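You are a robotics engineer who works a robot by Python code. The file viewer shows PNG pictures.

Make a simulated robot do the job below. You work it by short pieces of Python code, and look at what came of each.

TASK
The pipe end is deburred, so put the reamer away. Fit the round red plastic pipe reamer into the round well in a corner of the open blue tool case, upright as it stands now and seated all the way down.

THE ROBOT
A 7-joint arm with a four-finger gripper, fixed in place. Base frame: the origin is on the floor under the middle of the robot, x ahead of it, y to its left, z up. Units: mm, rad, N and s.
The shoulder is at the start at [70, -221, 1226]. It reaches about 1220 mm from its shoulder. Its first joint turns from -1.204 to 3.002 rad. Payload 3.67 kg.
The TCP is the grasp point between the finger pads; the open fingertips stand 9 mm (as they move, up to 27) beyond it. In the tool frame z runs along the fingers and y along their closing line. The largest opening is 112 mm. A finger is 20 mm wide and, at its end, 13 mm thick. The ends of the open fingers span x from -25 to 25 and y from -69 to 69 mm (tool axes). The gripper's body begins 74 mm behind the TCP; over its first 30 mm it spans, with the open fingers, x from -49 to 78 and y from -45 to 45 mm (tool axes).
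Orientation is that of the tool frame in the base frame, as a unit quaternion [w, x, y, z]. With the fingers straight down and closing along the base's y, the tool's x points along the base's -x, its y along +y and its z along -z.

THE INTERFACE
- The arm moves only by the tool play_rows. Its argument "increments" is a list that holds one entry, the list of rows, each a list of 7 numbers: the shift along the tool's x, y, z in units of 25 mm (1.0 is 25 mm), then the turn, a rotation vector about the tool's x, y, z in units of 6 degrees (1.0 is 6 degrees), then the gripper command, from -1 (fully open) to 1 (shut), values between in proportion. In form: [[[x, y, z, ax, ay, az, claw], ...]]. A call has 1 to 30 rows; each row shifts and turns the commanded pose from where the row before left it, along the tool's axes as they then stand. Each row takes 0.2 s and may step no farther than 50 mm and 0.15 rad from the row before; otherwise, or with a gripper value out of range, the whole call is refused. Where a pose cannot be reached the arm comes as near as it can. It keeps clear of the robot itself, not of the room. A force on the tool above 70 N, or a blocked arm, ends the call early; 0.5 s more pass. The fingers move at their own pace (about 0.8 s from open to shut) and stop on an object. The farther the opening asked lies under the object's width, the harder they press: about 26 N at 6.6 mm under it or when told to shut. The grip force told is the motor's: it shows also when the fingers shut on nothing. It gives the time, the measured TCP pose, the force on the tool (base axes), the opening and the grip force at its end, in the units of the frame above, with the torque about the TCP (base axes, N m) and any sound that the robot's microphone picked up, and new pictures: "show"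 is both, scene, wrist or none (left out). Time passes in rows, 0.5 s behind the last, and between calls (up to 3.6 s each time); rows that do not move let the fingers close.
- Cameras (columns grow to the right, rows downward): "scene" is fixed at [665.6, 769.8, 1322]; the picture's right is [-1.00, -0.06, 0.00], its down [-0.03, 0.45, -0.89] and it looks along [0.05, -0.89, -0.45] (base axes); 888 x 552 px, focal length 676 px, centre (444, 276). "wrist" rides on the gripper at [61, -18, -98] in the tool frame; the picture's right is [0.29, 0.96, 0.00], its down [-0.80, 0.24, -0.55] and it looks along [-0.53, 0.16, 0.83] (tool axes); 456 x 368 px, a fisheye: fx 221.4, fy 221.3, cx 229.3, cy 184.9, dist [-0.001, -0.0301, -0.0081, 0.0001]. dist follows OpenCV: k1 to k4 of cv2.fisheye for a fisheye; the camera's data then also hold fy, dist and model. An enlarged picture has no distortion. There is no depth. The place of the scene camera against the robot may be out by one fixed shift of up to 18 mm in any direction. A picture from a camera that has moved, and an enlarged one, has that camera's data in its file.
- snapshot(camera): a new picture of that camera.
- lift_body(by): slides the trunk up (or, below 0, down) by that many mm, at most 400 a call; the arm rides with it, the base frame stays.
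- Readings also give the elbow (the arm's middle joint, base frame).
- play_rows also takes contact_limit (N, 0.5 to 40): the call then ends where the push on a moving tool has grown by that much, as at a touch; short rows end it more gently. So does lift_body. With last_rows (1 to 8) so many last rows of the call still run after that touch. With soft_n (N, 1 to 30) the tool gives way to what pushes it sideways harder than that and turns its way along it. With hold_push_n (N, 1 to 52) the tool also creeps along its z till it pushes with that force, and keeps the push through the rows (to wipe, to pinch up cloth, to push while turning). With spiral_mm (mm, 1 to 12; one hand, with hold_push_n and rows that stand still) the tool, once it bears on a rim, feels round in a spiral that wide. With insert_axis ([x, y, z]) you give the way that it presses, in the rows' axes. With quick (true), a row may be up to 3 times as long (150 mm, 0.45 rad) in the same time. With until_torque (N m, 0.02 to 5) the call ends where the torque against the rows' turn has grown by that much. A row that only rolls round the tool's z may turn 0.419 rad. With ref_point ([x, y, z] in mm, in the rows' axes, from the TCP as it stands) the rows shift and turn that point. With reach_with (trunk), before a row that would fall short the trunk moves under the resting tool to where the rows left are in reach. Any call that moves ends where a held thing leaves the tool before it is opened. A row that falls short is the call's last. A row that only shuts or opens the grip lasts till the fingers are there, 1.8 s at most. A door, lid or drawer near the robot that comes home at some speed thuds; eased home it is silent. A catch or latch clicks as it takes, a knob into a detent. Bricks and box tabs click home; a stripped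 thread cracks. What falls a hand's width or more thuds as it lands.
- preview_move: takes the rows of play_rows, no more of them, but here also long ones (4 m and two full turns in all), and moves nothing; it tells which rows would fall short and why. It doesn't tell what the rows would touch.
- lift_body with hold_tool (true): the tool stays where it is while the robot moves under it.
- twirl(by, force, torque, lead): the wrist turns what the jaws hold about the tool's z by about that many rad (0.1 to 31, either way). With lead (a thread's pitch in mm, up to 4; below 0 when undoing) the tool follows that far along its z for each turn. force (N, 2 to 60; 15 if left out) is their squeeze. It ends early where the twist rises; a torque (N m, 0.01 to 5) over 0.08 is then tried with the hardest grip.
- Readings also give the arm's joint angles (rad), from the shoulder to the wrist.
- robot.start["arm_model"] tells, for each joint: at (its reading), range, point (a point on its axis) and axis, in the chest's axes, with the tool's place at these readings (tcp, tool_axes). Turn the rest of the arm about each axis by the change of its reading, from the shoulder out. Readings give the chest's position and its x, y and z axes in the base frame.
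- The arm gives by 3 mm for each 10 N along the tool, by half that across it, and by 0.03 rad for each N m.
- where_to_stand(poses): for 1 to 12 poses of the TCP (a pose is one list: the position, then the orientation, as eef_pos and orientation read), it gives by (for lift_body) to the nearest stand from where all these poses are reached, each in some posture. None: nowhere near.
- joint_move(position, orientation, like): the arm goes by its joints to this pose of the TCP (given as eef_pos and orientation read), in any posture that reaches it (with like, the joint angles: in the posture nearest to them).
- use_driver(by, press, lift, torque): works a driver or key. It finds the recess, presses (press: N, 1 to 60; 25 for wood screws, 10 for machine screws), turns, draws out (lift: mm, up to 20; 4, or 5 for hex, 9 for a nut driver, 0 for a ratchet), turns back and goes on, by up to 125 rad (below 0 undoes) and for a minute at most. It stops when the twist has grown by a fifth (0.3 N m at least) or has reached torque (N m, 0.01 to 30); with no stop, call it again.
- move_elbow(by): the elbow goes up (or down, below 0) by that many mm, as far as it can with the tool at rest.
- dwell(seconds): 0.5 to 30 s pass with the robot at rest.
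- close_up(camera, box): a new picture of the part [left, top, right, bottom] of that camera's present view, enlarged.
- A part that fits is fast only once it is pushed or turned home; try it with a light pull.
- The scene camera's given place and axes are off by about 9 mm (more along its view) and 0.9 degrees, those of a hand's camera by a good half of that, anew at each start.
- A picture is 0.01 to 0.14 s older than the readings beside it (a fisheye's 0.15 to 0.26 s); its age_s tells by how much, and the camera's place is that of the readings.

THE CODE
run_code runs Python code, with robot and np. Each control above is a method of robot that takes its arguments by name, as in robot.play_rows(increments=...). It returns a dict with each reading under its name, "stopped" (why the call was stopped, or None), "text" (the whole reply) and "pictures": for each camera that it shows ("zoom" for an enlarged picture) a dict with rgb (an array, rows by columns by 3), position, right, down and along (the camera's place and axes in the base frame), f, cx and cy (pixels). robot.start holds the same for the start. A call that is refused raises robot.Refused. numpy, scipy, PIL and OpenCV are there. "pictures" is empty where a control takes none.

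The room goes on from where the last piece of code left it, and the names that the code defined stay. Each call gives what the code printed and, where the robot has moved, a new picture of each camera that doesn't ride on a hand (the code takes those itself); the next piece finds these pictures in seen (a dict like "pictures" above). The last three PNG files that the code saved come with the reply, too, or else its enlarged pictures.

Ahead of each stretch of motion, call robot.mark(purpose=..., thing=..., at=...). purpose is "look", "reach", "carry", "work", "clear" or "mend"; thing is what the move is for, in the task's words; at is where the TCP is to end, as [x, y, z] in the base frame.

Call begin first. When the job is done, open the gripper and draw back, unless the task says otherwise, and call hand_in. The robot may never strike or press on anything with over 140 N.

Request:
begin()

```text
The code runs in /workdir/runs/start0.
clock: 0.0
eef_pos: [654.0, 180.3, 1042.3]
orientation: [0.001, 0.0, 1.0, 0.0]
force: [0.0, 0.0, -1.0]
moment: [0.02, -0.03, 0.01]
gripper_width: 111.8
gripper_force: 0.1
joint angles: [2.449, -0.241, 0.609, 1.717, -0.321, -0.75, 0.855]
elbow: [411.4, -77.6, 1591.5]
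trunk travel left (down, up): [-674.0, 166.0]
chest position: [-0.0, -0.4, 1225.6]
chest axes: [[1.0, -0.0002, -0.0002], [0.0002, 1.0, 0.0001], [0.0002, -0.0001, 1.0]]
at 0 s; pictures: scene
```

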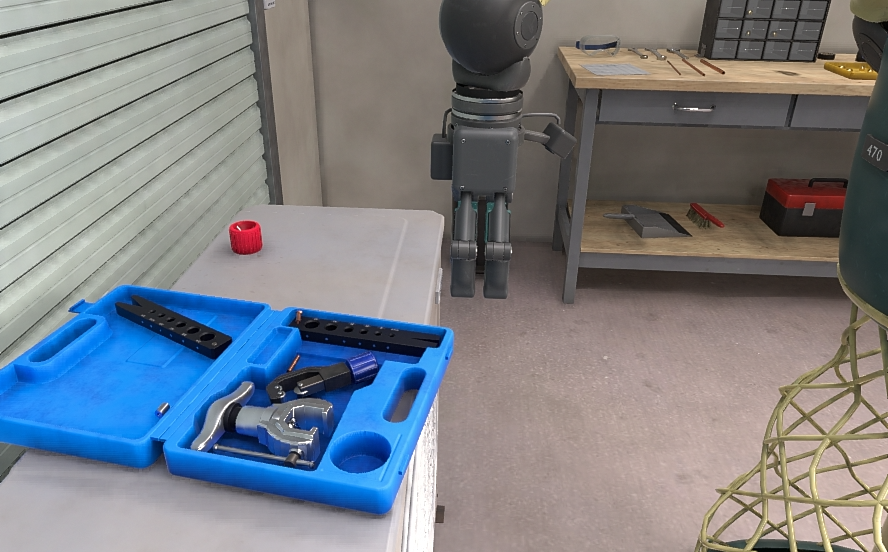

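```python
from PIL import Image
import json
print(robot.start.keys())
print(robot.start['arm_model'])
for k,v in robot.start['pictures'].items():
    print(k,{a:b for a,b in v.items() if a!='rgb'})
w=robot.snapshot(camera='wrist')
print(w['text'])
Image.fromarray(w['pictures']['wrist']['rgb']).resize((912,736)).save('w0.png')
a=robot.close_up(camera='scene',box=[195,200,305,270]); Image.fromarray(a['pictures']['zoom']['rgb']).save('z1.png')
b=robot.close_up(camera='scene',box=[290,405,440,505]); Image.fromarray(b['pictures']['zoom']['rgb']).save('z2.png')
for q in (a,b): print({k:v for k,v in q['pictures']['zoom'].items() if k!='rgb'}, q['pictures']['zoom']['rgb'].shape)
```

```text
dict_keys(['stopped', 'text', 'clock', 'eef_pos', 'orientation', 'force', 'moment', 'gripper_width', 'gripper_force', 'joint angles', 'elbow', 'trunk travel left (down, up)', 'chest position', 'chest axes', 'pictures', 'arm_model'])
{'at': [2.44905, -0.24016, 0.60842, 1.71688, -0.32149, -0.75084, 0.85469], 'range': [[-1.15192, 2.96706], [-0.40143, 2.56563], [-2.56563, 2.56563], [0.03491, 2.51327], [-2.86234, 2.86234], [-2.00713, 2.00713], [-3.00197, 3.00197]], 'point': [[69.8, -136.1, 0.1], [69.8, -221.4, 0.1], [166.5, -184.3, 116.7], [412.1, -77.4, 365.9], [506.4, 13.2, 277.4], [652.8, 181.2, 38.9], [652.9, 181.2, -16.1]], 'axis': [[0.0, -1.0, 0.0001], [0.7697, 0.0, -0.6384], [0.6201, 0.2379, 0.7476], [-0.5646, 0.797, 0.2146], [0.4487, 0.5146, -0.7306], [0.7546, -0.6562, 0.0012], [0.0014, -0.0003, -1.0]], 'slides': [False, False, False, False, False, False, False], 'tcp': [653.2, 181.1, -182.6], 'tool_axes': [[-1.0, -0.0003, -0.0014], [-0.0003, 1.0, -0.0003], [0.0014, -0.0003, -1.0]]}
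scene {'position': array([ 665.6,  769.8, 1322. ]), 'right': array([-0.9981, -0.0614,  0.    ]), 'down': array([-0.0279,  0.4538, -0.8907]), 'along': array([ 0.0547, -0.889 , -0.4546]), 'f': 676.3, 'cx': 444.0, 'cy': 276.0, 'age_s': 0.058}
wrist {'position': array([ 592.2,  165.1, 1142.7]), 'right': array([-2.888e-01,  9.574e-01, -8.000e-04]), 'down': array([0.7963, 0.2407, 0.5549]), 'along': array([ 0.5314,  0.1595, -0.832 ]), 'f': 221.4, 'cx': 229.3, 'cy': 184.9, 'fy': 221.3, 'dist': array([-0.001 , -0.0301, -0.0081,  0.0001]), 'model': 'fisheye', 'age_s': 0.223}
taken
{'position': array([ 665.6,  769.8, 1322. ]), 'right': array([-0.9981, -0.0614,  0.    ]), 'down': array([-0.0279,  0.4538, -0.8907]), 'along': array([ 0.0547, -0.889 , -0.4546]), 'f': 5333.2, 'cx': 1973.8, 'cy': 599.3, 'age_s': 0.058} (552, 888, 3)
{'position': array([ 665.6,  769.8, 1322. ]), 'right': array([-0.9981, -0.0614,  0.    ]), 'down': array([-0.0279,  0.4538, -0.8907]), 'along': array([ 0.0547, -0.889 , -0.4546]), 'f': 3733.2, 'cx': 880.1, 'cy': -712.1, 'age_s': 0.058} (552, 888, 3)
at 0 s; pictures: w0.png, z1.png, z2.png
```

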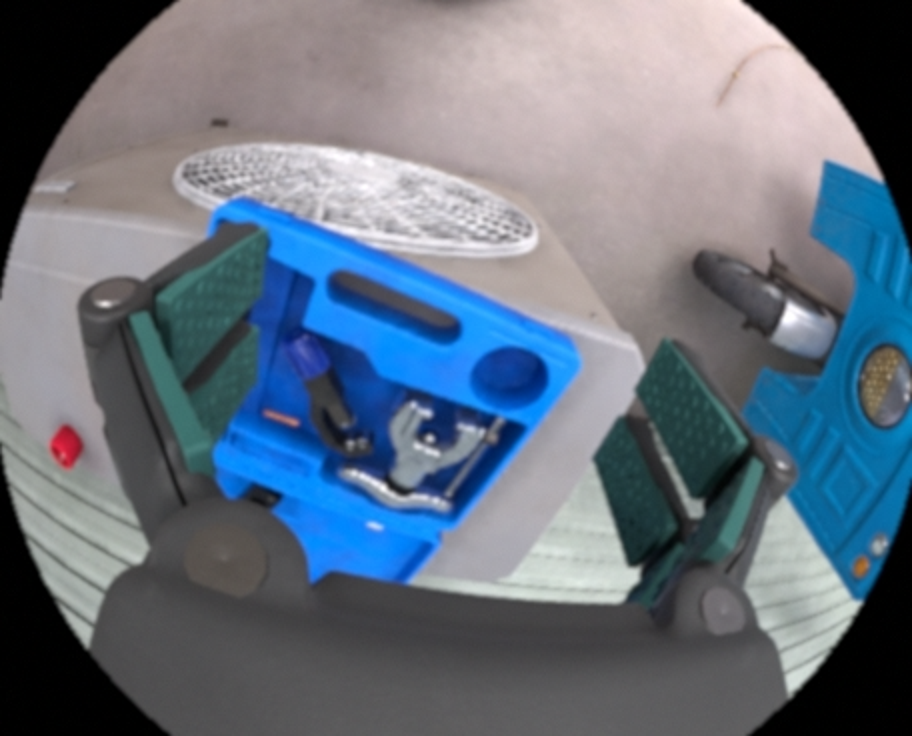

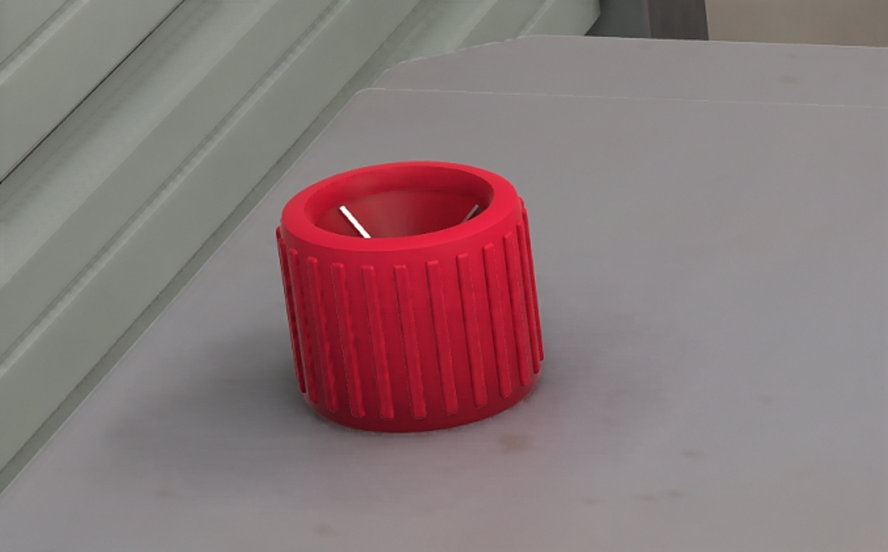

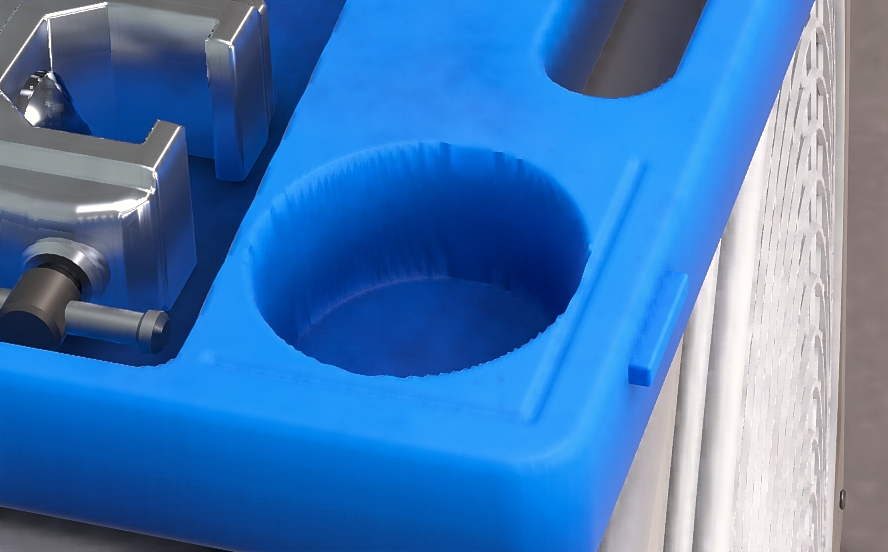

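```python
import cv2
from scipy.spatial.transform import Rotation as R
def ray(p,u,v):
    if p.get('model')=='fisheye':
        K=np.array([[p['f'],0,p['cx']],[0,p['fy'],p['cy']],[0,0,1.]])
        x,y=cv2.fisheye.undistortPoints(np.array([[[u,v]]],float),K,np.array(p['dist'],float))[0,0]
    else:
        x=(u-p['cx'])/p['f']; y=(v-p['cy'])/p.get('fy',p['f'])
    d=p['right']*x+p['down']*y+p['along']
    return np.array(p['position'],float),d/np.linalg.norm(d)
def proj(p,X):
    X=np.atleast_2d(X)-p['position']
    c=np.stack([X@p['right'],X@p['down'],X@p['along']],1)
    if p.get('model')=='fisheye':
        r=np.hypot(c[:,0],c[:,1]); t=np.arctan2(r,c[:,2]); k=p['dist']
        td=t*(1+k[0]*t**2+k[1]*t**4+k[2]*t**6+k[3]*t**8)
        return np.stack([p['cx']+p['f']*td*c[:,0]/r,p['cy']+p['fy']*td*c[:,1]/r],1)
    return np.stack([p['cx']+p['f']*c[:,0]/c[:,2],p['cy']+p.get('fy',p['f'])*c[:,1]/c[:,2]],1)
def tri(rs):
    A=np.zeros((3,3));b=np.zeros(3)
    for o,d in rs:
        M=np.eye(3)-np.outer(d,d);A+=M;b+=M@o
    X=np.linalg.solve(A,b)
    return X,[np.linalg.norm(np.cross(X-o,d)) for o,d in rs]
def onz(p,u,v,z):
    o,d=ray(p,u,v); return o+d*(z-o[2])/d[2]
S0=robot.start['pictures']['scene']; W0=w['pictures']['wrist']
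Sr=a['pictures']['zoom']; Sw=b['pictures']['zoom']
print(tri([ray(Sr,402,206),ray(W0,31,221)]))
print(tri([ray(Sw,420,259),ray(W0,254.5,189.5)]))
c=robot.close_up(camera='wrist',box=[215,155,295,220])['pictures']['zoom']; Image.fromarray(c['rgb']).save('z1.png')
d=robot.close_up(camera='wrist',box=[10,200,60,245])['pictures']['zoom']; Image.fromarray(d['rgb']).save('z2.png')
e=robot.close_up(camera='scene',box=[400,100,600,310])['pictures']['zoom']; Image.fromarray(e['rgb']).save('z3.png')
Ww0=c;Wr0=d;Sg0=e
for q in (c,d,e): print({k:v for k,v in q.items() if k!='rgb'}, q['rgb'].shape)
```

```text
(array([1078.82859599, -300.7241527 ,  850.65732678]), [np.float64(10.669539254209232), np.float64(10.669539254209253)])
(array([775.56778894, 259.25346995, 859.69198902]), [np.float64(4.993091596240272), np.float64(4.993091596239966)])
{'position': array([ 592.2,  165.1, 1142.7]), 'right': array([-2.888e-01,  9.574e-01, -8.000e-04]), 'down': array([0.7963, 0.2407, 0.5549]), 'along': array([ 0.5314,  0.1595, -0.832 ]), 'f': 1219.1, 'cx': 79.6, 'cy': 212.7, 'age_s': 0.223} (456, 456, 3)
{'position': array([ 592.2,  165.1, 1142.7]), 'right': array([-2.888e-01,  9.574e-01, -8.000e-04]), 'down': array([0.7963, 0.2407, 0.5549]), 'along': array([ 0.5314,  0.1595, -0.832 ]), 'f': 528.9, 'cx': 975.1, 'cy': 70.9, 'age_s': 0.223} (456, 456, 3)
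{'position': array([ 665.6,  769.8, 1322. ]), 'right': array([-0.9981, -0.0614,  0.    ]), 'down': array([-0.0279,  0.4538, -0.8907]), 'along': array([ 0.0547, -0.889 , -0.4546]), 'f': 1777.7, 'cx': 296.8, 'cy': 462.6, 'age_s': 0.058} (552, 888, 3)
at 0 s; pictures: z1.png, z2.png, z3.png
```

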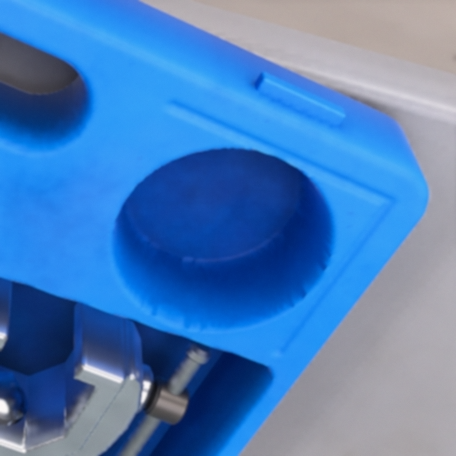

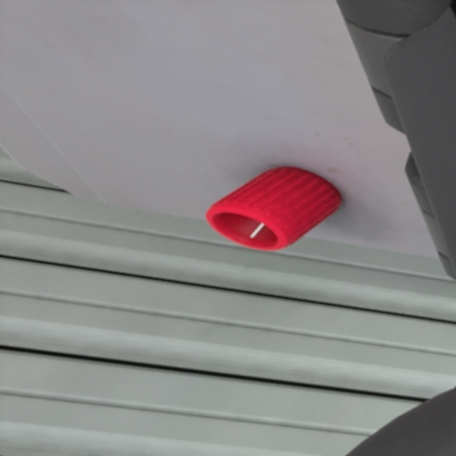

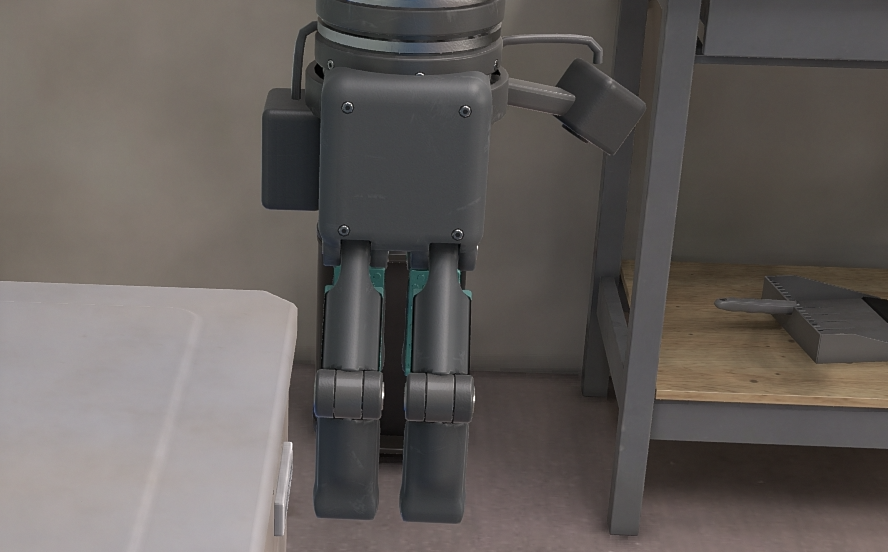

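```python
Xr,e_=tri([ray(Sr,401,205),ray(Wr0,246,228)]);print(Xr,e_)
Xw,e_=tri([ray(Sw,420,259),ray(Ww0,223,238)]);print(Xw,e_)
def size(p,X,pts):
    P=np.array([onz(p,u,v,X[2]) for u,v in pts]); 
    A=np.c_[2*P[:,:2],np.ones(len(P))]; s=np.linalg.lstsq(A,(P[:,:2]**2).sum(1),rcond=None)[0]
    r=np.sqrt(s[2]+s[0]**2+s[1]**2); return s[:2],2*r,np.std(np.linalg.norm(P[:,:2]-s[:2],axis=1))
print(size(Sr,Xr,[(281,218),(320,178),(410,161),(490,171),(521,199),(480,232),(380,252),(310,243)]))
print(size(Sw,Xw,[(247,262),(300,180),(420,141),(530,163),(591,245),(545,332),(400,377),(290,345)]))
print(size(Ww0,Xw,[(113,240),(150,175),(230,148),(300,170),(334,230),(300,300),(210,329),(140,305)]))
def quat_wxyz(Rm): q=R.from_matrix(Rm).as_quat(); return [q[3],q[0],q[1],q[2]]
Rdown=np.diag([-1.,1,-1])
def Rtool(tilt,yaw): return R.from_euler('z',yaw,degrees=True).as_matrix()@R.from_euler('y',-tilt,degrees=True).as_matrix()@Rdown
for x in (1030,1050,1070,1090):
  for t in (0,10,20,30):
    r=robot.where_to_stand(poses=[[x,-290,850]+quat_wxyz(Rtool(t,0)),[x,-290,910]+quat_wxyz(Rtool(t,0))])
    print(x,t,r['text'])
```

```text
[1075.4513647  -286.18872659  867.38843744] [np.float64(0.6914977859729065), np.float64(0.6914977859727804)]
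[775.14010406 260.11433606 860.28782937] [np.float64(5.277436509772474), np.float64(5.277436509772702)]
(array([1076.44690546, -287.77237926]), np.float64(51.35379244478423), np.float64(0.637023713268079))
(array([780.63080601, 254.93269803]), np.float64(62.06817014126485), np.float64(0.3134589755752225))
(array([770.92837422, 261.04393969]), np.float64(62.61379919655969), np.float64(0.18244930213962576))
1030 0 by: None
1030 10 by: -100.0
1030 20 by: -100.0
1030 30 by: -100.0
1050 0 by: None
1050 10 by: -100.0
1050 20 by: -100.0
1050 30 by: -100.0
1070 0 by: None
1070 10 by: None
1070 20 by: -100.0
1070 30 by: -100.0
1090 0 by: None
1090 10 by: None
1090 20 by: -100.0
1090 30 by: -100.0
at 0 s; pictures: scene
```

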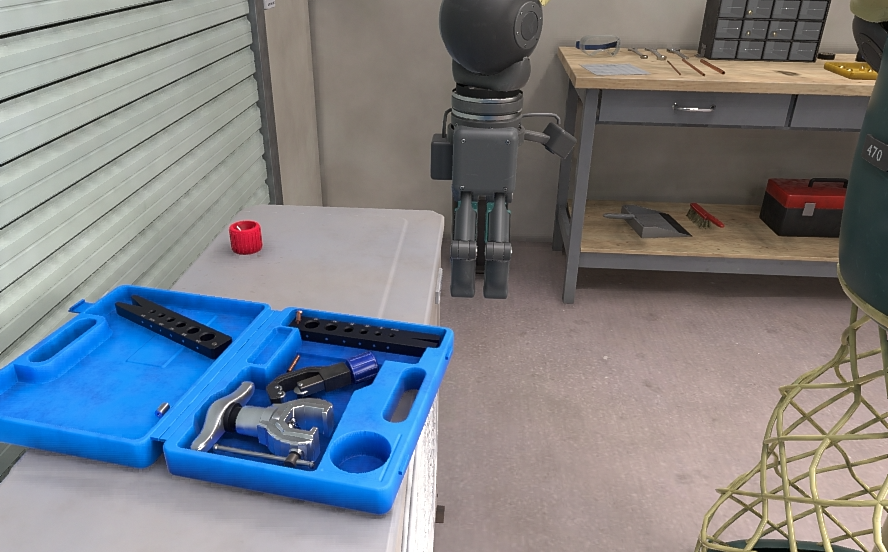

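```python
last=robot.start
def pose(r):
    q=r['orientation']; return np.array(r['eef_pos'],float),R.from_quat([q[1],q[2],q[3],q[0]]).as_matrix()
def rows_from(p0,R0,poses):
    rows=[]
    for p,Rm,g in poses:
        rows.append(list(R0.T@(np.array(p)-p0)/25)+list(R.from_matrix(R0.T@Rm).as_rotvec()/np.radians(6))+[float(g)])
        p0,R0=np.array(p,float),Rm
    return [[float(x) for x in r] for r in rows]
p0,R0=pose(last)
for t in (5,8,10,12,15,18,20):
    r=robot.preview_move(increments=[rows_from(p0,R0,[([1055,-286,980],Rtool(t,0),-1),([1085,-286,890],Rtool(t,0),-1)])])
    print(t,r['text'])
f1=robot.close_up(camera='wrist',box=[55,100,165,240])['pictures']['zoom']; Image.fromarray(f1['rgb']).resize((912,912),Image.BICUBIC).save('z1.png')
f2=robot.close_up(camera='wrist',box=[285,160,405,300])['pictures']['zoom']; Image.fromarray(f2['rgb']).resize((912,912),Image.BICUBIC).save('z2.png')
```

```text
5 every row is in reach
8 every row is in reach
10 every row is in reach
12 every row is in reach
15 every row is in reach
18 every row is in reach
20 every row is in reach
at 0 s; pictures: scene, z1.png, z2.png
```

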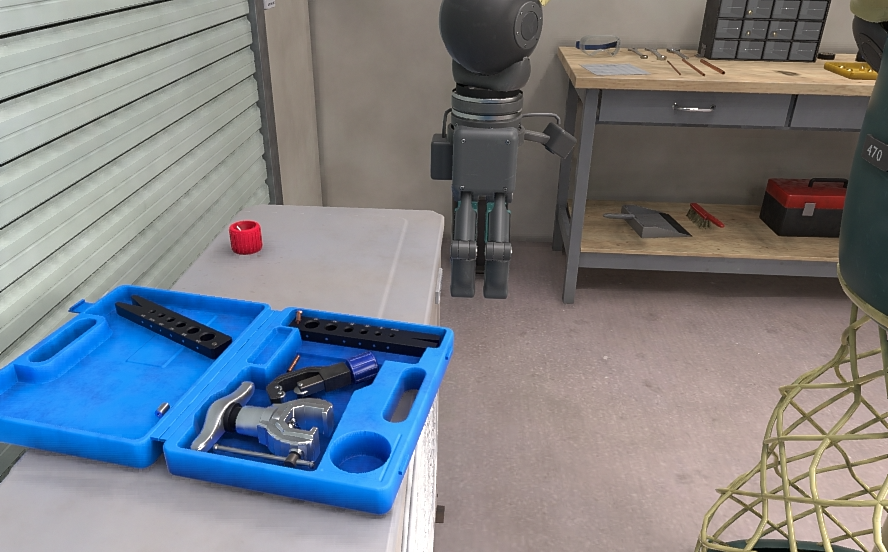

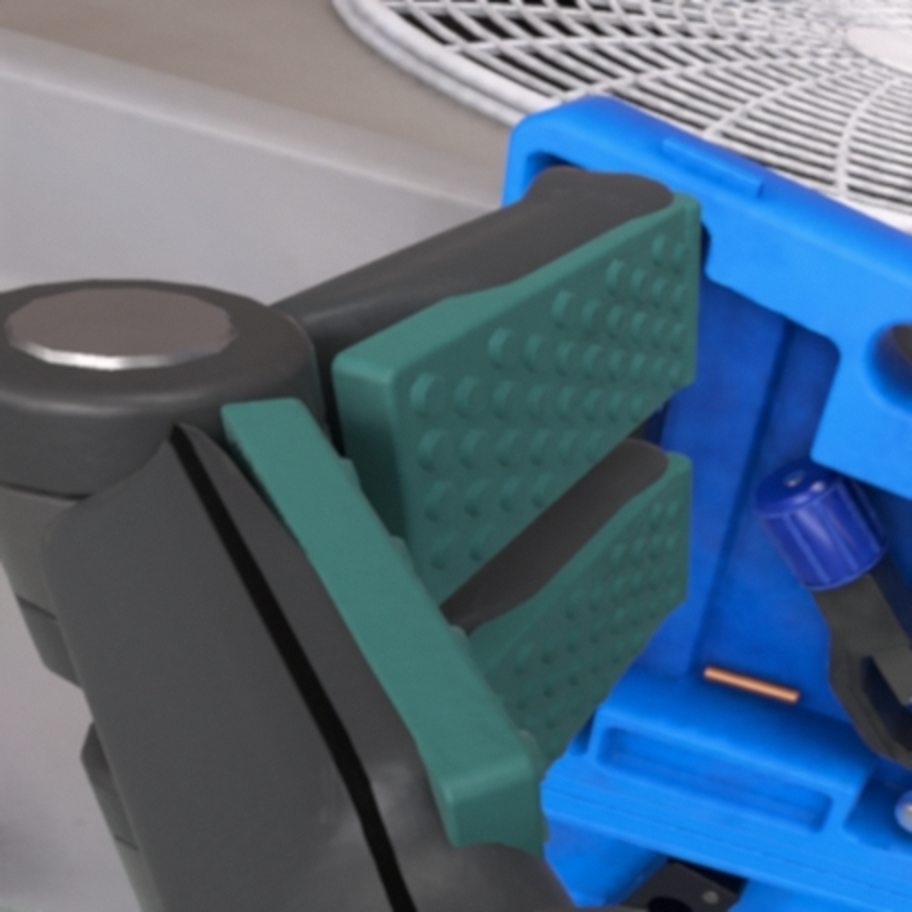

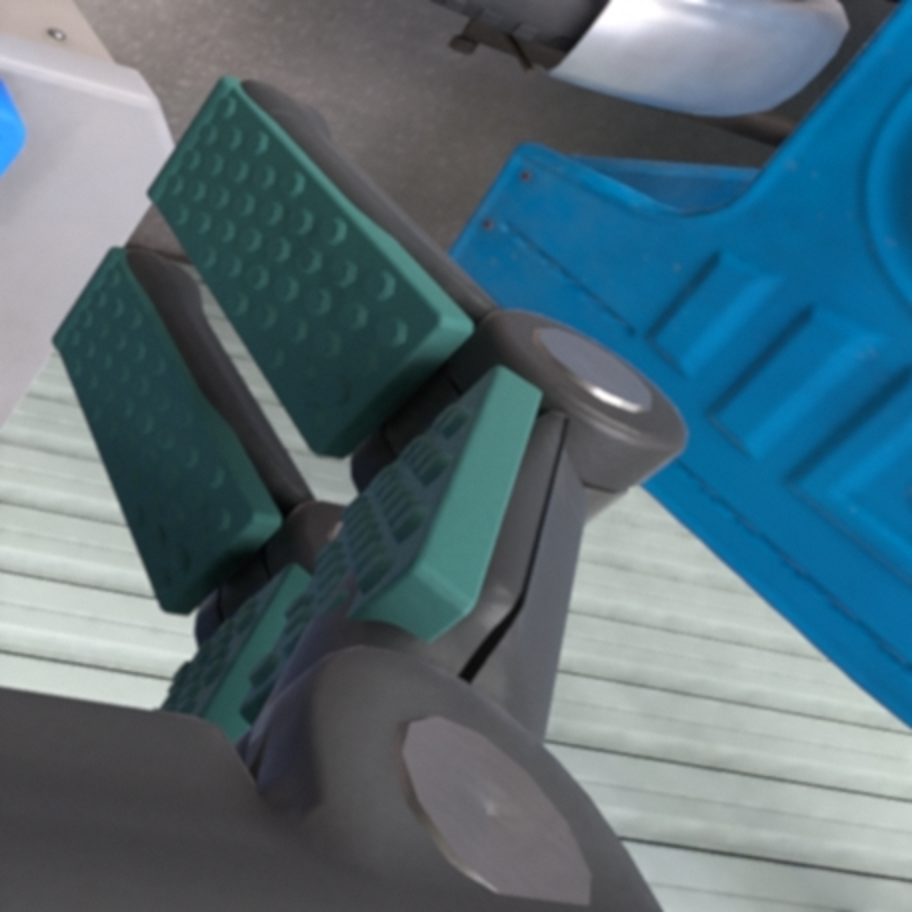

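```python
from scipy.optimize import least_squares
p0,R0=pose(robot.start)
tipobs=[(f1,700,200,25,-56),(f1,697,380,5,-56),(f1,691,459,-5,-56),(f1,688,597,-25,-56),(f2,222,77,25,56),(f2,148,192,5,56),(f2,110,249,-5,56),(f2,53,342,-25,56)]
for p,u,v,x,y in tipobs:
    o,d=ray(p,(u+.5)/2-.5,(v+.5)/2-.5); o=R0.T@(o-p0); d=R0.T@d
    print((x,y),np.round(o+d*(9-o[2])/d[2],1),np.round(o+d*(y-o[1])/d[1],1))
print(o, R0.T@W0['right'],R0.T@W0['down'],R0.T@W0['along'])
# scene: fingertips
for X in ([25,69,9],[5,69,9],[-5,69,9],[-25,69,9]):
    print(X,proj(Sg0,p0+R0@np.array(X)))
# well floor
for z in (835,832,830,828,826):
    print(z,size(Sw,[0,0,z],[(300,340),(320,318),(360,293),(400,281),(440,277),(490,285),(525,300),(550,320)]),size(Ww0,[0,0,z],[(127,215),(140,238),(170,256),(205,261),(245,254),(280,232),(298,205),(301,182)]))
for z in (830,827,824):
    print(z,size(Sr,[0,0,z],[(303,398),(320,416),(355,429),(400,433),(450,428),(500,412),(530,390),(540,372)]))
```

```text
(25, -56) [ 20.8 -55.8   9. ] [ 20.6 -56.    9.4]
(5, -56) [  0.  -55.4   9. ] [ -0.8 -56.   10.5]
(-5, -56) [-10.7 -55.8   9. ] [-11.1 -56.    9.6]
(-25, -56) [-31.7 -55.5   9. ] [-32.9 -56.   10.4]
(25, 56) [21.3 62.4  9. ] [24.6 56.  -0.1]
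(5, 56) [ 0.9 62.7  9. ] [ 6.1 56.  -0.4]
(-5, 56) [-10.6  62.7   9. ] [-4.4 56.  -0.4]
(-25, 56) [-31.6  63.4   9. ] [-22.8  56.   -1.3]
[  61.5990766   -15.2        -100.52339908] [2.88801022e-01 9.57400000e-01 2.22398978e-04] [-0.79740821  0.2407     -0.55330629] [-0.52973494  0.1595      0.83306113]
[25, 69, 9] [[502.41380405 528.68643737]]
[5, 69, 9] [[442.20526499 526.78717319]]
[-5, 69, 9] [[412.18283448 525.8401227 ]]
[-25, 69, 9] [[352.30091125 523.95116154]]
835 (array([780.3827215 , 258.58905473]), np.float64(51.623596949398845), np.float64(0.129340536935949)) (array([769.14434718, 259.26017597]), np.float64(53.978865670011295), np.float64(0.27163347324061393))
832 (array([781.08980192, 255.43991133]), np.float64(51.94160677594607), np.float64(0.13013729591427983)) (array([770.86951144, 260.17821473]), np.float64(54.50514645325976), np.float64(0.27428183339570184))
830 (array([781.56118887, 253.34048239]), np.float64(52.15361333420104), np.float64(0.1306684685507079)) (array([772.01962094, 260.79024057]), np.float64(54.856000308812334), np.float64(0.276047406832384))
828 (array([782.03257581, 251.24105346]), np.float64(52.365619892532806), np.float64(0.1311996411869875)) (array([773.16973045, 261.40226642]), np.float64(55.206854164287364), np.float64(0.2778129802691273))
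826 (array([782.50396276, 249.14162453]), np.float64(52.577626450769394), np.float64(0.13173081382340932)) (array([774.31983995, 262.01429226]), np.float64(55.55770801976752), np.float64(0.27957855370588974))
830 (array([1072.25657784, -275.29410222]), np.float64(49.922327189018134), np.float64(0.3644033954208604))
827 (array([1074.73619112, -281.66662724]), np.float64(50.226731622977596), np.float64(0.3666253673444361))
824 (array([1077.2158044 , -288.03915225]), np.float64(50.53113605716334), np.float64(0.3688473392675994))
at 0 s; pictures: none, as the robot has not moved
```

```python
print('table back',onz(S0,170,287,824),onz(S0,240,212,824))
print('door foot',onz(S0,5,474,0),onz(S0,22,452,0))
s2=robot.close_up(camera='scene',box=[240,370,440,500])['pictures']['zoom']; Image.fromarray(s2['rgb']).save('z1.png')
w2=robot.close_up(camera='wrist',box=[185,155,295,255])['pictures']['zoom']; Image.fromarray(w2['rgb']).resize((912,912),Image.BICUBIC).save('z2.png')
```

```text
table back [1152.48983428 -139.74946494  824.        ] [1147.59350354 -458.58685475  824.        ]
door foot [1948.88235301 -553.8917505     0.        ] [1956.47930579 -641.17242885    0.        ]
at 0 s; pictures: z1.png, z2.png
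```

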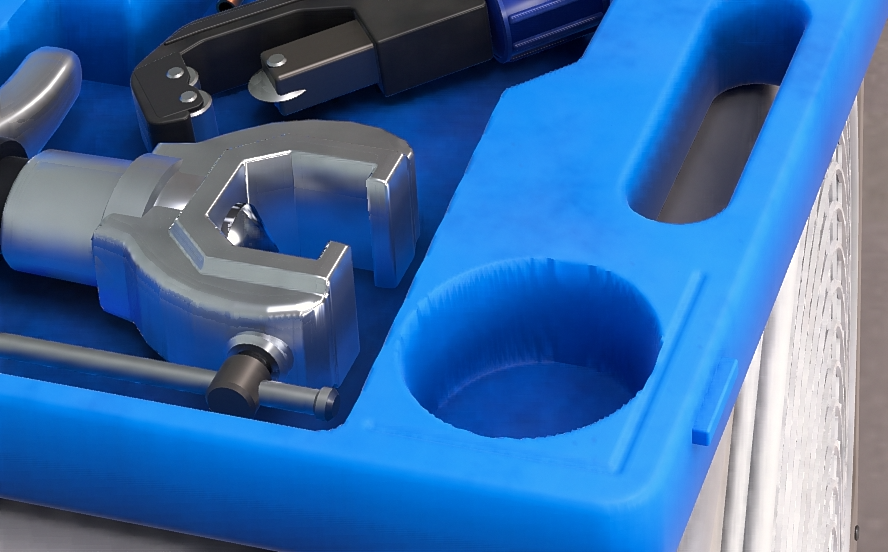

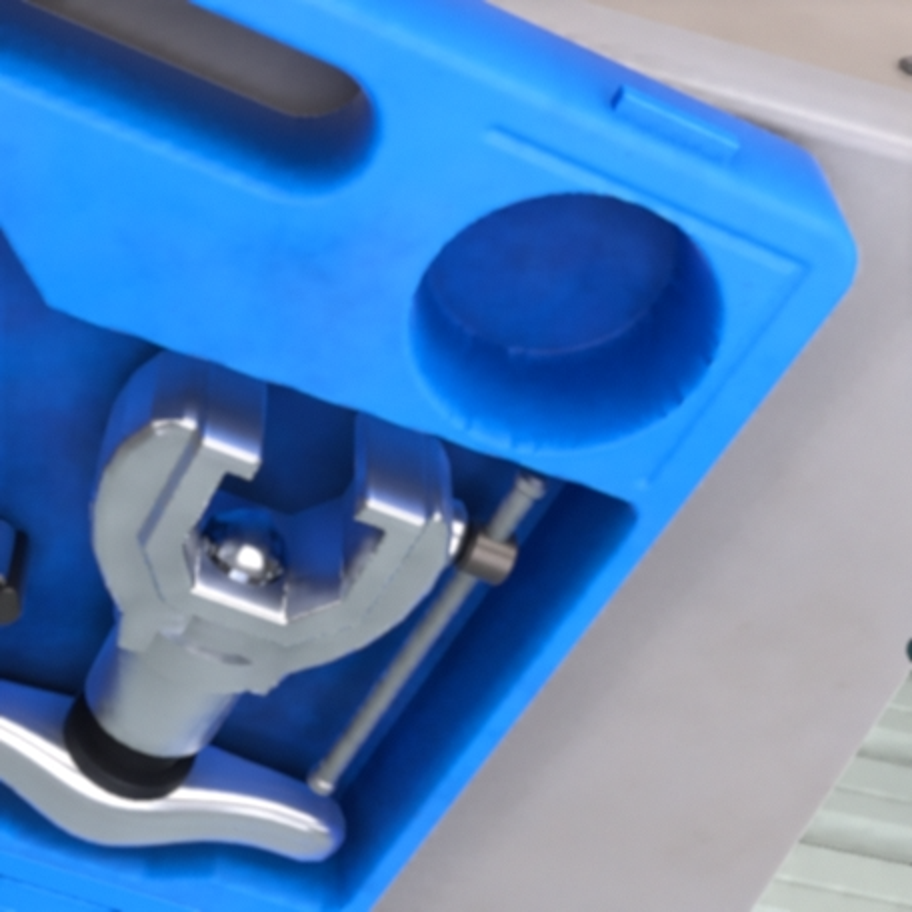

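```python
h=lambda u:(u+.5)/2-.5
common=[((s2,349,246),(w2,h(358),h(487))),((s2,386,182),(w2,h(259),h(459))),((s2,504,89),(w2,h(48),h(303))),((s2,698,272),(w2,h(490),h(131))),((s2,617,468),(w2,h(801),h(268))),((s2,325,402),(w2,h(532),h(487)))]
for A,B in common: print(tri([ray(*A),ray(*B)]))
from scipy.spatial.transform import Slerp
gcmd=-1.0
def gw(wd): return 1-2*wd/112
def bez(P,s):
    P=[np.array(p,float) for p in P]
    while len(P)>1: P=[P[i]*(1-s)+P[i+1]*s for i in range(len(P)-1)]
    return P[0]
def plan(ctrl,R1,g1,n,start=None):
    p0,R0=pose(last) if start is None else start
    P=[p0]+list(ctrl)
    ss=np.linspace(0,1,400); pts=np.array([bez(P,s) for s in ss]); L=np.r_[0,np.cumsum(np.linalg.norm(np.diff(pts,axis=0),axis=1))]
    sl=Slerp([0,1],R.from_matrix([R0,R1])); out=[]
    for i in range(1,n+1):
        f=0.5-0.5*np.cos(np.pi*i/n)
        s=np.interp(f*L[-1],L,ss) if L[-1]>1e-6 else f
        out.append((bez(P,s),sl(min(1,f)).as_matrix(),gcmd+(g1-gcmd)*min(1,2*i/n)))
    return rows_from(p0,R0,out)
RG=Rtool(12,0)
pre=np.array([1068,-286,958.])
rows=plan([[1000,-230,1030],pre],RG,gw(84),24)
print(max(np.linalg.norm(r[:3])*25 for r in rows))
pv=robot.preview_move(increments=[rows]);print(pv['text'])
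if 'every row is in reach' in pv['text']:
    robot.mark(purpose='reach',thing='red pipe reamer',at=pre.tolist())
    last=robot.play_rows(increments=[rows],show='both'); gcmd=gw(84); print(last['text'])
    st1=last
    W1=robot.snapshot(camera='wrist')['pictures']['wrist']; Image.fromarray(W1['rgb']).resize((912,736),Image.BICUBIC).save('w.png')
```

```text
(array([825.30267327, 231.64443032, 864.03198136]), [np.float64(4.708342306827005), np.float64(4.708342306826896)])
(array([821.41850718, 209.28808469, 866.30727327]), [np.float64(4.134972293620743), np.float64(4.134972293620851)])
(array([801.0748374 , 159.64377538, 858.69067985]), [np.float64(4.312576495245408), np.float64(4.312576495245339)])
(array([739.12706622, 231.11764699, 860.42621944]), [np.float64(5.653318386240117), np.float64(5.653318386240139)])
(array([749.10536612, 298.77041699, 862.14379503]), [np.float64(5.379841313424423), np.float64(5.379841313424317)])
(array([823.21809738, 271.39487207, 851.93392136]), [np.float64(4.053610064286332), np.float64(4.053610064286154)])
41.430957391238124
every row is in reach
clock: 5.3
eef_pos: [1067.8, -286.8, 959.3]
orientation: [0.103, -0.002, 0.995, 0.002]
force: [0.1, -0.2, 0.5]
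moment: [0.0, -0.04, -0.03]
gripper_width: 83.4
gripper_force: 0.1
joint angles: [1.855, 0.216, 0.387, 0.763, -0.497, -0.953, 0.117]
elbow: [570.8, -319.6, 1337.6]
joints allow a turn about the tool's z of: [3.142, -3.316]
trunk travel left (down, up): [-674.0, 166.0]
chest position: [0.1, -0.2, 1227.3]
chest axes: [[1.0, 0.0, -0.0002], [0.0, 1.0, 0.0005], [0.0002, -0.0005, 1.0]]
at 5 s; pictures: scene, w.png
```

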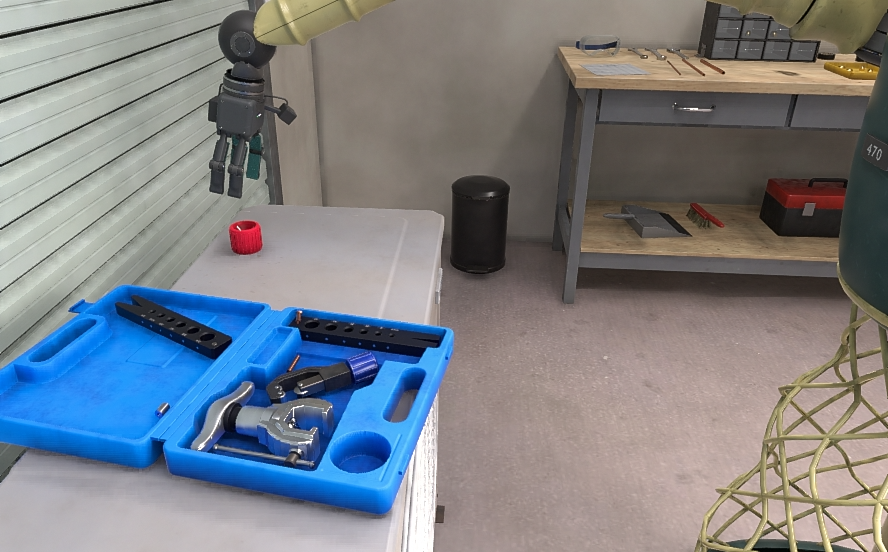

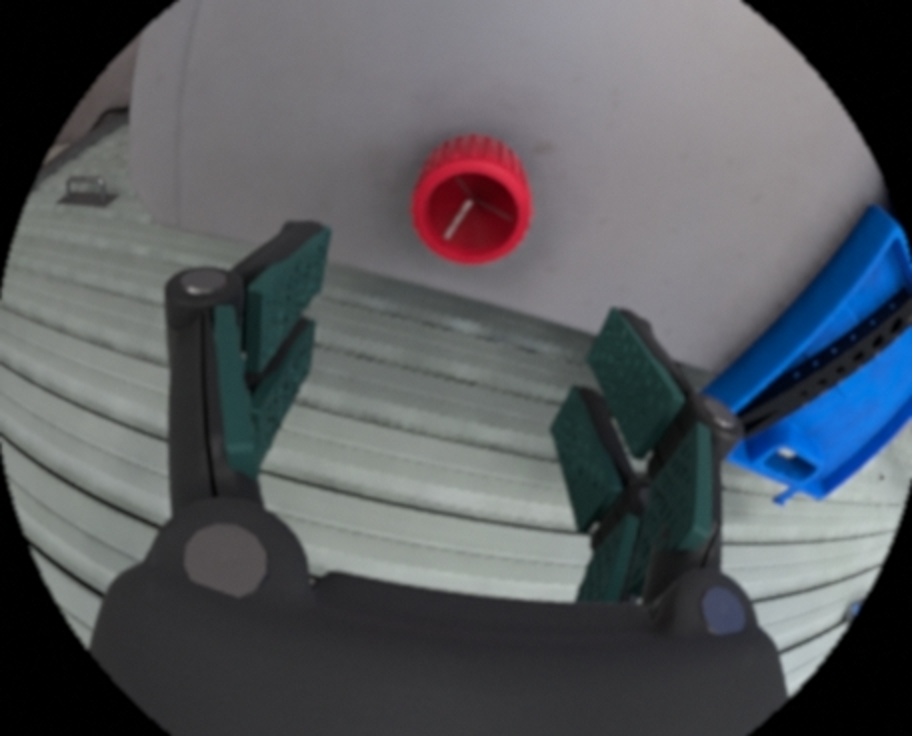

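```python
def zoom(cam,box,name=None):
    p=robot.close_up(camera=cam,box=box)['pictures']['zoom']
    if name:
        im=Image.fromarray(p['rgb'])
        if cam=='wrist': im=im.resize((912,912),Image.BICUBIC)
        im.save(name)
    return p
Wr1=zoom('wrist',[196,60,276,140],'z1.png')
Sg1=zoom('scene',[180,125,300,262],'z2.png')
Wf1=zoom('wrist',[110,60,350,280],'z3.png')
f1b=zoom('wrist',[115,100,185,200]); f2b=zoom('wrist',[265,145,345,245])
```

```text
at 5 s; pictures: z1.png, z2.png, z3.png
```

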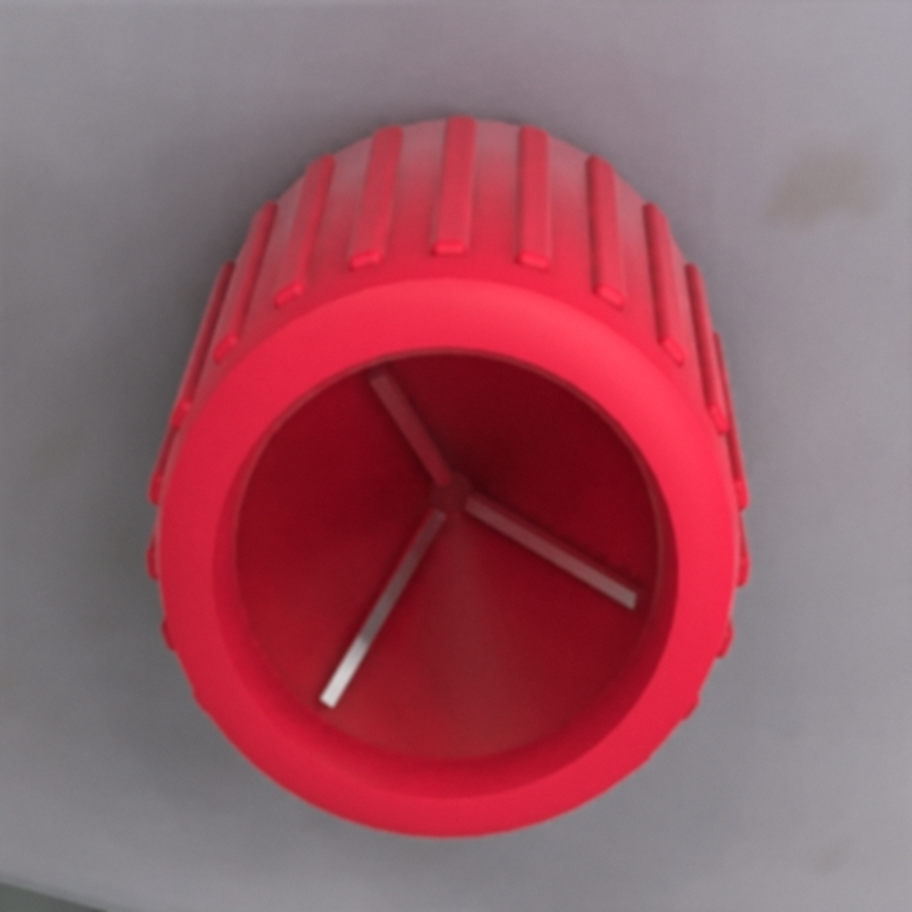

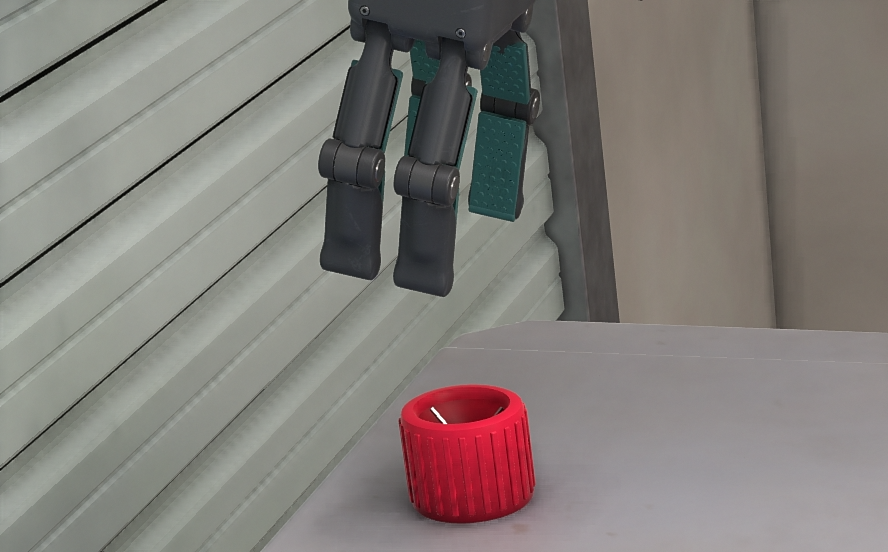

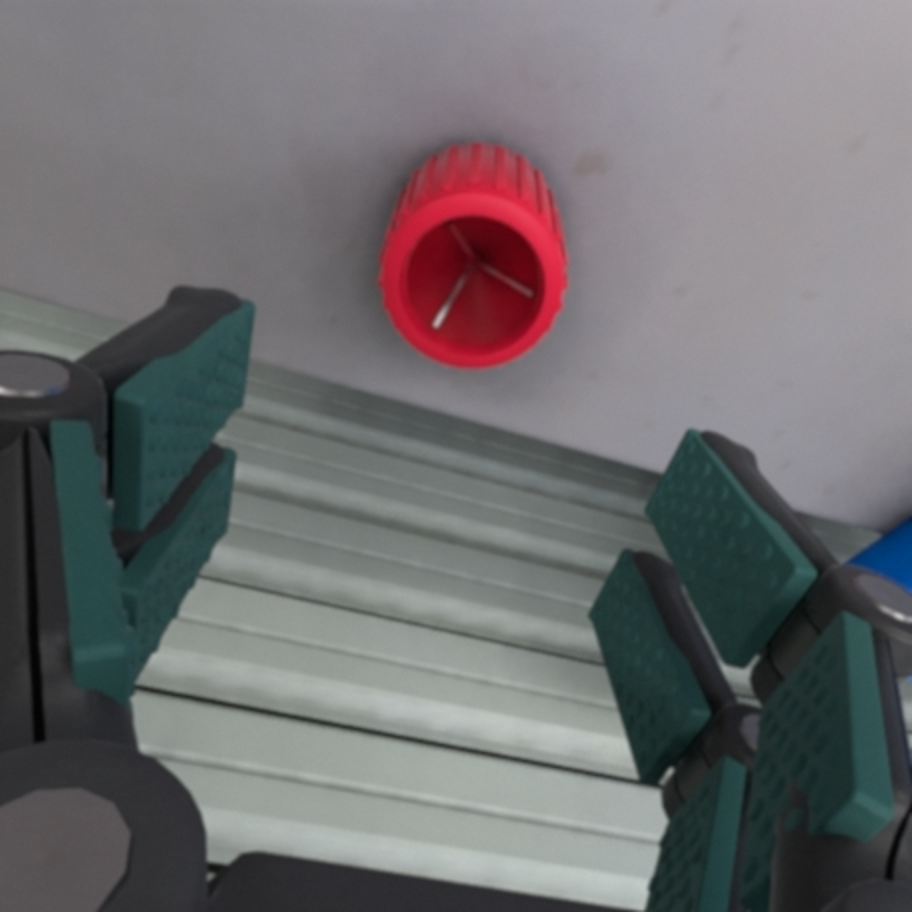

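```python
P0=pose(robot.start);P1=pose(st1)
H=lambda u,v:(h(u),h(v))
# parameter store: name -> (init, sigma or None)
par={'st':([0,0,0],[9,12,9]),'sr':([0,0,0],[.012]*3),'wt':([0,0,0],[4,4,5]),'wr':([0,0,0],[.007]*3),
     'z112':([9],[.6]),'z83':([19],[5]),'dy':([0],[.5]),'dx':([0],[.4]),
     'scr1':([-20,45,-85],[3,3,10]),'scr2':([20,45,-85],[3,3,10]),'tipo':([11,0],[1.5,.7]),
     'rc':([1075,-286,867],None),'rr':([20],None),'ro':([25],None),'blade':([1090,-295,862],None),'stain':([1050,-240,824],None),
     'wc':([775,260,860],None),'wrad':([30],None),'wb':([775,260,831],None),'wbr':([27],None)}
def cam(p,P,v):
    q=dict(p)
    if P is None:
        dR=R.from_rotvec(v['sr']).as_matrix(); q['position']=p['position']+v['st']
    else:
        dR=R.from_rotvec(P[1]@v['wr']).as_matrix(); q['position']=p['position']+P[1]@v['wt']
    for k in('right','down','along'): q[k]=dR@p[k]
    return q
obs=[] # (label, pic, pose of hand for wrist or None, uv, fn(v)->X, sigma mm)
def T(P,f): return lambda v:P[0]+P[1]@np.array(f(v),float)
def tipf(x,s,half,zn):
    e={25:-1,5:1,-5:-1,-25:1}[x]
    return lambda v:[x+e*v['dx'][0],s*(half+v['dy'][0]),v[zn][0]]
for p,u,vv,x,y in tipobs: obs.append(('tip0',p,P0,H(u,vv),T(P0,tipf(x,np.sign(y),55.9,'z112')),.4))
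for u,vv,x,s in [(255,304,25,-1),(243,402,5,-1),(236,452,-5,-1),(227,529,-25,-1),(690,429,25,1),(645,510,5,1),(622,550,-5,1),(588,615,-25,1)]:
    obs.append(('tip1',Wf1,P1,H(u,vv),T(P1,tipf(x,s,41.7,'z83')),.4))
obs+=[('sp',Sg1,None,(469,211),T(P1,tipf(5,-1,41.7,'z83')),.7),('sp',Sg1,None,(514,221),T(P1,tipf(25,-1,41.7,'z83')),.7)]
for p,P,uv,n in[(Sg0,P0,(344,230.5),'scr1'),(Sg0,P0,(458,234),'scr2'),(Sg1,P1,(365,11),'scr1'),(Sg1,P1,(460.5,33.5),'scr2')]:
    obs.append((n,p,None,uv,T(P,lambda v,n=n:v[n]),.6))
for p,P,uv,x,half,zn in[(Sg0,P0,(345,518),-15,55.9,'z112'),(Sg0,P0,(432,521),15,55.9,'z112'),(Sg1,P1,(348,274),-15,41.7,'z83'),(Sg1,P1,(421,292),15,41.7,'z83')]:
    obs.append(('tipo',p,None,uv,T(P,lambda v,x=x,half=half,zn=zn:[x,half+v['tipo'][0],v[zn][0]+v['tipo'][1]]),.8))
N=lambda n:(lambda v:v[n])
obs+=[('blade',Wr1,P1,H(327,705),N('blade'),.5),('blade',Sr,None,(342,207),N('blade'),.5),('blade',Wr0,P0,(250,238),N('blade'),1.5),
      ('stain',Wr1,P1,H(825,185),N('stain'),1),('stain',Sr,None,(515,443),N('stain'),1),('rc',Wr0,P0,(246,228),N('rc'),1.5)]
for i,(A,B) in enumerate(common):
    par['c%d'%i]=(list(tri([ray(*A),ray(*B)])[0]),None)
    obs+=[('c%d'%i,A[0],None,A[1:],N('c%d'%i),.8),('c%d'%i,B[0],P0,B[1:],N('c%d'%i),.8)]
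circ=[('rin',Wr1,P1,[H(214,565),H(447,798),H(679,575),H(445,347)],'rc','rr',.4),
      ('rin',Sr,None,[(305,214),(400,166),(493,195),(385,237)],'rc','rr',.8),
      ('well',Sw,None,[(247,262),(300,180),(420,141),(530,163),(591,245),(545,332),(400,377),(290,345)],'wc','wrad',1.5),
      ('well',Ww0,P0,[(113,240),(150,175),(230,148),(300,170),(334,230),(300,300),(210,329),(140,305)],'wc','wrad',1.5),
      ('wb',Sw,None,[(300,340),(320,318),(360,293),(400,281),(440,277),(490,285),(525,300),(550,320)],'wb','wbr',1),
      ('wb',Ww0,P0,[(127,215),(140,238),(170,256),(205,261),(245,254),(280,232),(298,205),(301,182)],'wb','wbr',1)]
def solve(show=True):
    names=list(par); idx=np.cumsum([0]+[len(par[n][0]) for n in names])
    un=lambda x:{n:x[idx[i]:idx[i+1]] for i,n in enumerate(names)}
    def res(x,lab=False):
        v=un(x); r=[];L=[]
        for n in names:
            if par[n][1] is not None: r.append((v[n]-par[n][0])/np.array(par[n][1]));L.append('prior '+n)
        for l,p,P,uv,f,s in obs:
            q=cam(p,P,v); o,d=ray(q,*uv); r.append(np.cross(f(v)-o,d)/s);L.append(l)
        for l,p,P,pts,c,rad,s in circ:
            q=cam(p,P,v); r.append(np.array([np.linalg.norm(onz(q,*uv,v[c][2])-v[c])-v[rad][0] for uv in pts])/s);L.append(l)
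        return (L,r) if lab else np.concatenate(r)
    x0=np.concatenate([np.array(par[n][0],float) for n in names])
    s=least_squares(res,x0,x_scale='jac'); sd=np.sqrt(np.diag(np.linalg.pinv(s.jac.T@s.jac)))
    v=un(s.x);e=un(sd)
    if show:
        for n in names: print(n,np.round(v[n],4 if n in('sr','wr') else 1),np.round(e[n],4 if n in('sr','wr') else 1))
        print([(l,round(float(np.linalg.norm(r)),1)) for l,r in zip(*res(s.x,True))])
    return v
V=solve()
print(size(cam(Wr1,P1,V),V['rc']-[0,0,5],[H(147,560),H(750,560),H(747,490),H(450,240),H(150,490),H(733,640)]))
```

```text
st [-10.4  13.    6.9] [2.1 4.7 3.4]
sr [0.0016 0.011  0.0007] [0.0031 0.0036 0.0028]
wt [ 1.3 -1.3  5.5] [0.4 0.4 0.9]
wr [0.0033 0.0051 0.0048] [0.0026 0.0032 0.0014]
z112 [8.9] [0.6]
z83 [21.3] [0.7]
dy [-0.1] [0.3]
dx [0.3] [0.1]
scr1 [-18.2  43.4 -86.2] [0.8 2.2 1.3]
scr2 [ 19.5  43.5 -86.2] [0.8 2.2 1.3]
tipo [10.9  0.2] [1.2 0.6]
rc [1066.4 -286.1  863.7] [0.5 0.3 0.9]
rr [20.3] [0.2]
ro [174031.9] [0.]
blade [1082.4 -292.8  859. ] [0.6 0.5 1. ]
stain [1037.3 -258.8  818.4] [1.  1.  1.4]
wc [767.9 257.5 854.9] [1.3 1.  2. ]
wrad [31.4] [0.4]
wb [768.5 257.2 824.2] [1.3 0.9 2.3]
wbr [27.5] [0.7]
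c0 [818.  228.7 857.1] [1.5 0.9 2. ]
c1 [813.7 206.5 860.1] [1.4 0.9 2. ]
c2 [792.4 157.5 853.9] [1.3 0.9 2. ]
c3 [730.7 228.6 854.6] [1.1 0.9 2.1]
c4 [741.5 296.3 854.6] [1.2 1.2 2.1]
c5 [816.4 268.6 843.9] [1.6 1.1 2.2]
[('prior st', 1.8), ('prior sr', 0.9), ('prior wt', 1.2), ('prior wr', 1.1), ('prior z112', 0.2), ('prior z83', 0.5), ('prior dy', 0.3), ('prior dx', 0.8), ('prior scr1', 0.8), ('prior scr2', 0.5), ('prior tipo', 0.3), ('tip0', 0.6), ('tip0', 1.3), ('tip0', 1.1), ('tip0', 0.9), ('tip0', 1.3), ('tip0', 1.8), ('tip0', 1.3), ('tip0', 2.2), ('tip1', 1.3), ('tip1', 0.6), ('tip1', 0.9), ('tip1', 0.9), ('tip1', 1.4), ('tip1', 1.5), ('tip1', 2.3), ('tip1', 1.7), ('sp', 0.9), ('sp', 0.2), ('scr1', 0.2), ('scr2', 0.4), ('scr1', 0.3), ('scr2', 0.4), ('tipo', 0.7), ('tipo', 0.4), ('tipo', 0.8), ('tipo', 0.4), ('blade', 0.1), ('blade', 0.4), ('blade', 1.1), ('stain', 0.1), ('stain', 0.1), ('rc', 0.6), ('c0', 0.9), ('c0', 0.9), ('c1', 0.3), ('c1', 0.3), ('c2', 0.5), ('c2', 0.5), ('c3', 0.6), ('c3', 0.6), ('c4', 0.0), ('c4', 0.0), ('c5', 0.4), ('c5', 0.4), ('rin', 0.1), ('rin', 0.5), ('well', 0.6), ('well', 0.6), ('wb', 1.0), ('wb', 1.1)]
(array([1066.47852356, -286.14390444]), np.float64(53.6407033807234), np.float64(0.03041753416199814))
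at 5 s; pictures: none, as the robot has not moved
```

```python
del par['ro']
cp=np.array([1066.4,-286.1,863.7-10.8])
G=cp-RG@np.array([16.5,0,26.5]);print(G)
rows=plan([G],RG,gw(68),8)
pv=robot.preview_move(increments=[rows]);print(pv['text'])
if 'every row is in reach' in pv['text']:
    robot.mark(purpose='reach',thing='red pipe reamer',at=G.tolist())
    last=robot.play_rows(increments=[rows]); gcmd=gw(68); print(last['text'])
    st2=last;P2=pose(last)
    Wr2=zoom('wrist',[160,90,320,250],'z1.png')
    Sg2=zoom('scene',[185,180,295,270],'z2.png')
```

```text
[1077.02977561 -286.1         882.25145432]
every row is in reach
clock: 7.4
eef_pos: [1077.5, -286.6, 881.8]
orientation: [0.106, 0.0, 0.994, 0.001]
force: [-0.5, 0.0, 0.1]
moment: [-0.02, 0.02, -0.02]
gripper_width: 68.0
gripper_force: 0.0
joint angles: [1.728, 0.19, 0.386, 0.653, -0.478, -0.918, 0.096]
elbow: [580.7, -307.5, 1274.6]
joints allow a turn about the tool's z of: [3.142, -3.142]
trunk travel left (down, up): [-674.0, 166.0]
chest position: [0.1, -0.2, 1227.3]
chest axes: [[1.0, 0.0, -0.0003], [0.0, 1.0, 0.0005], [0.0003, -0.0005, 1.0]]
at 7 s; pictures: scene, z1.png, z2.png
```

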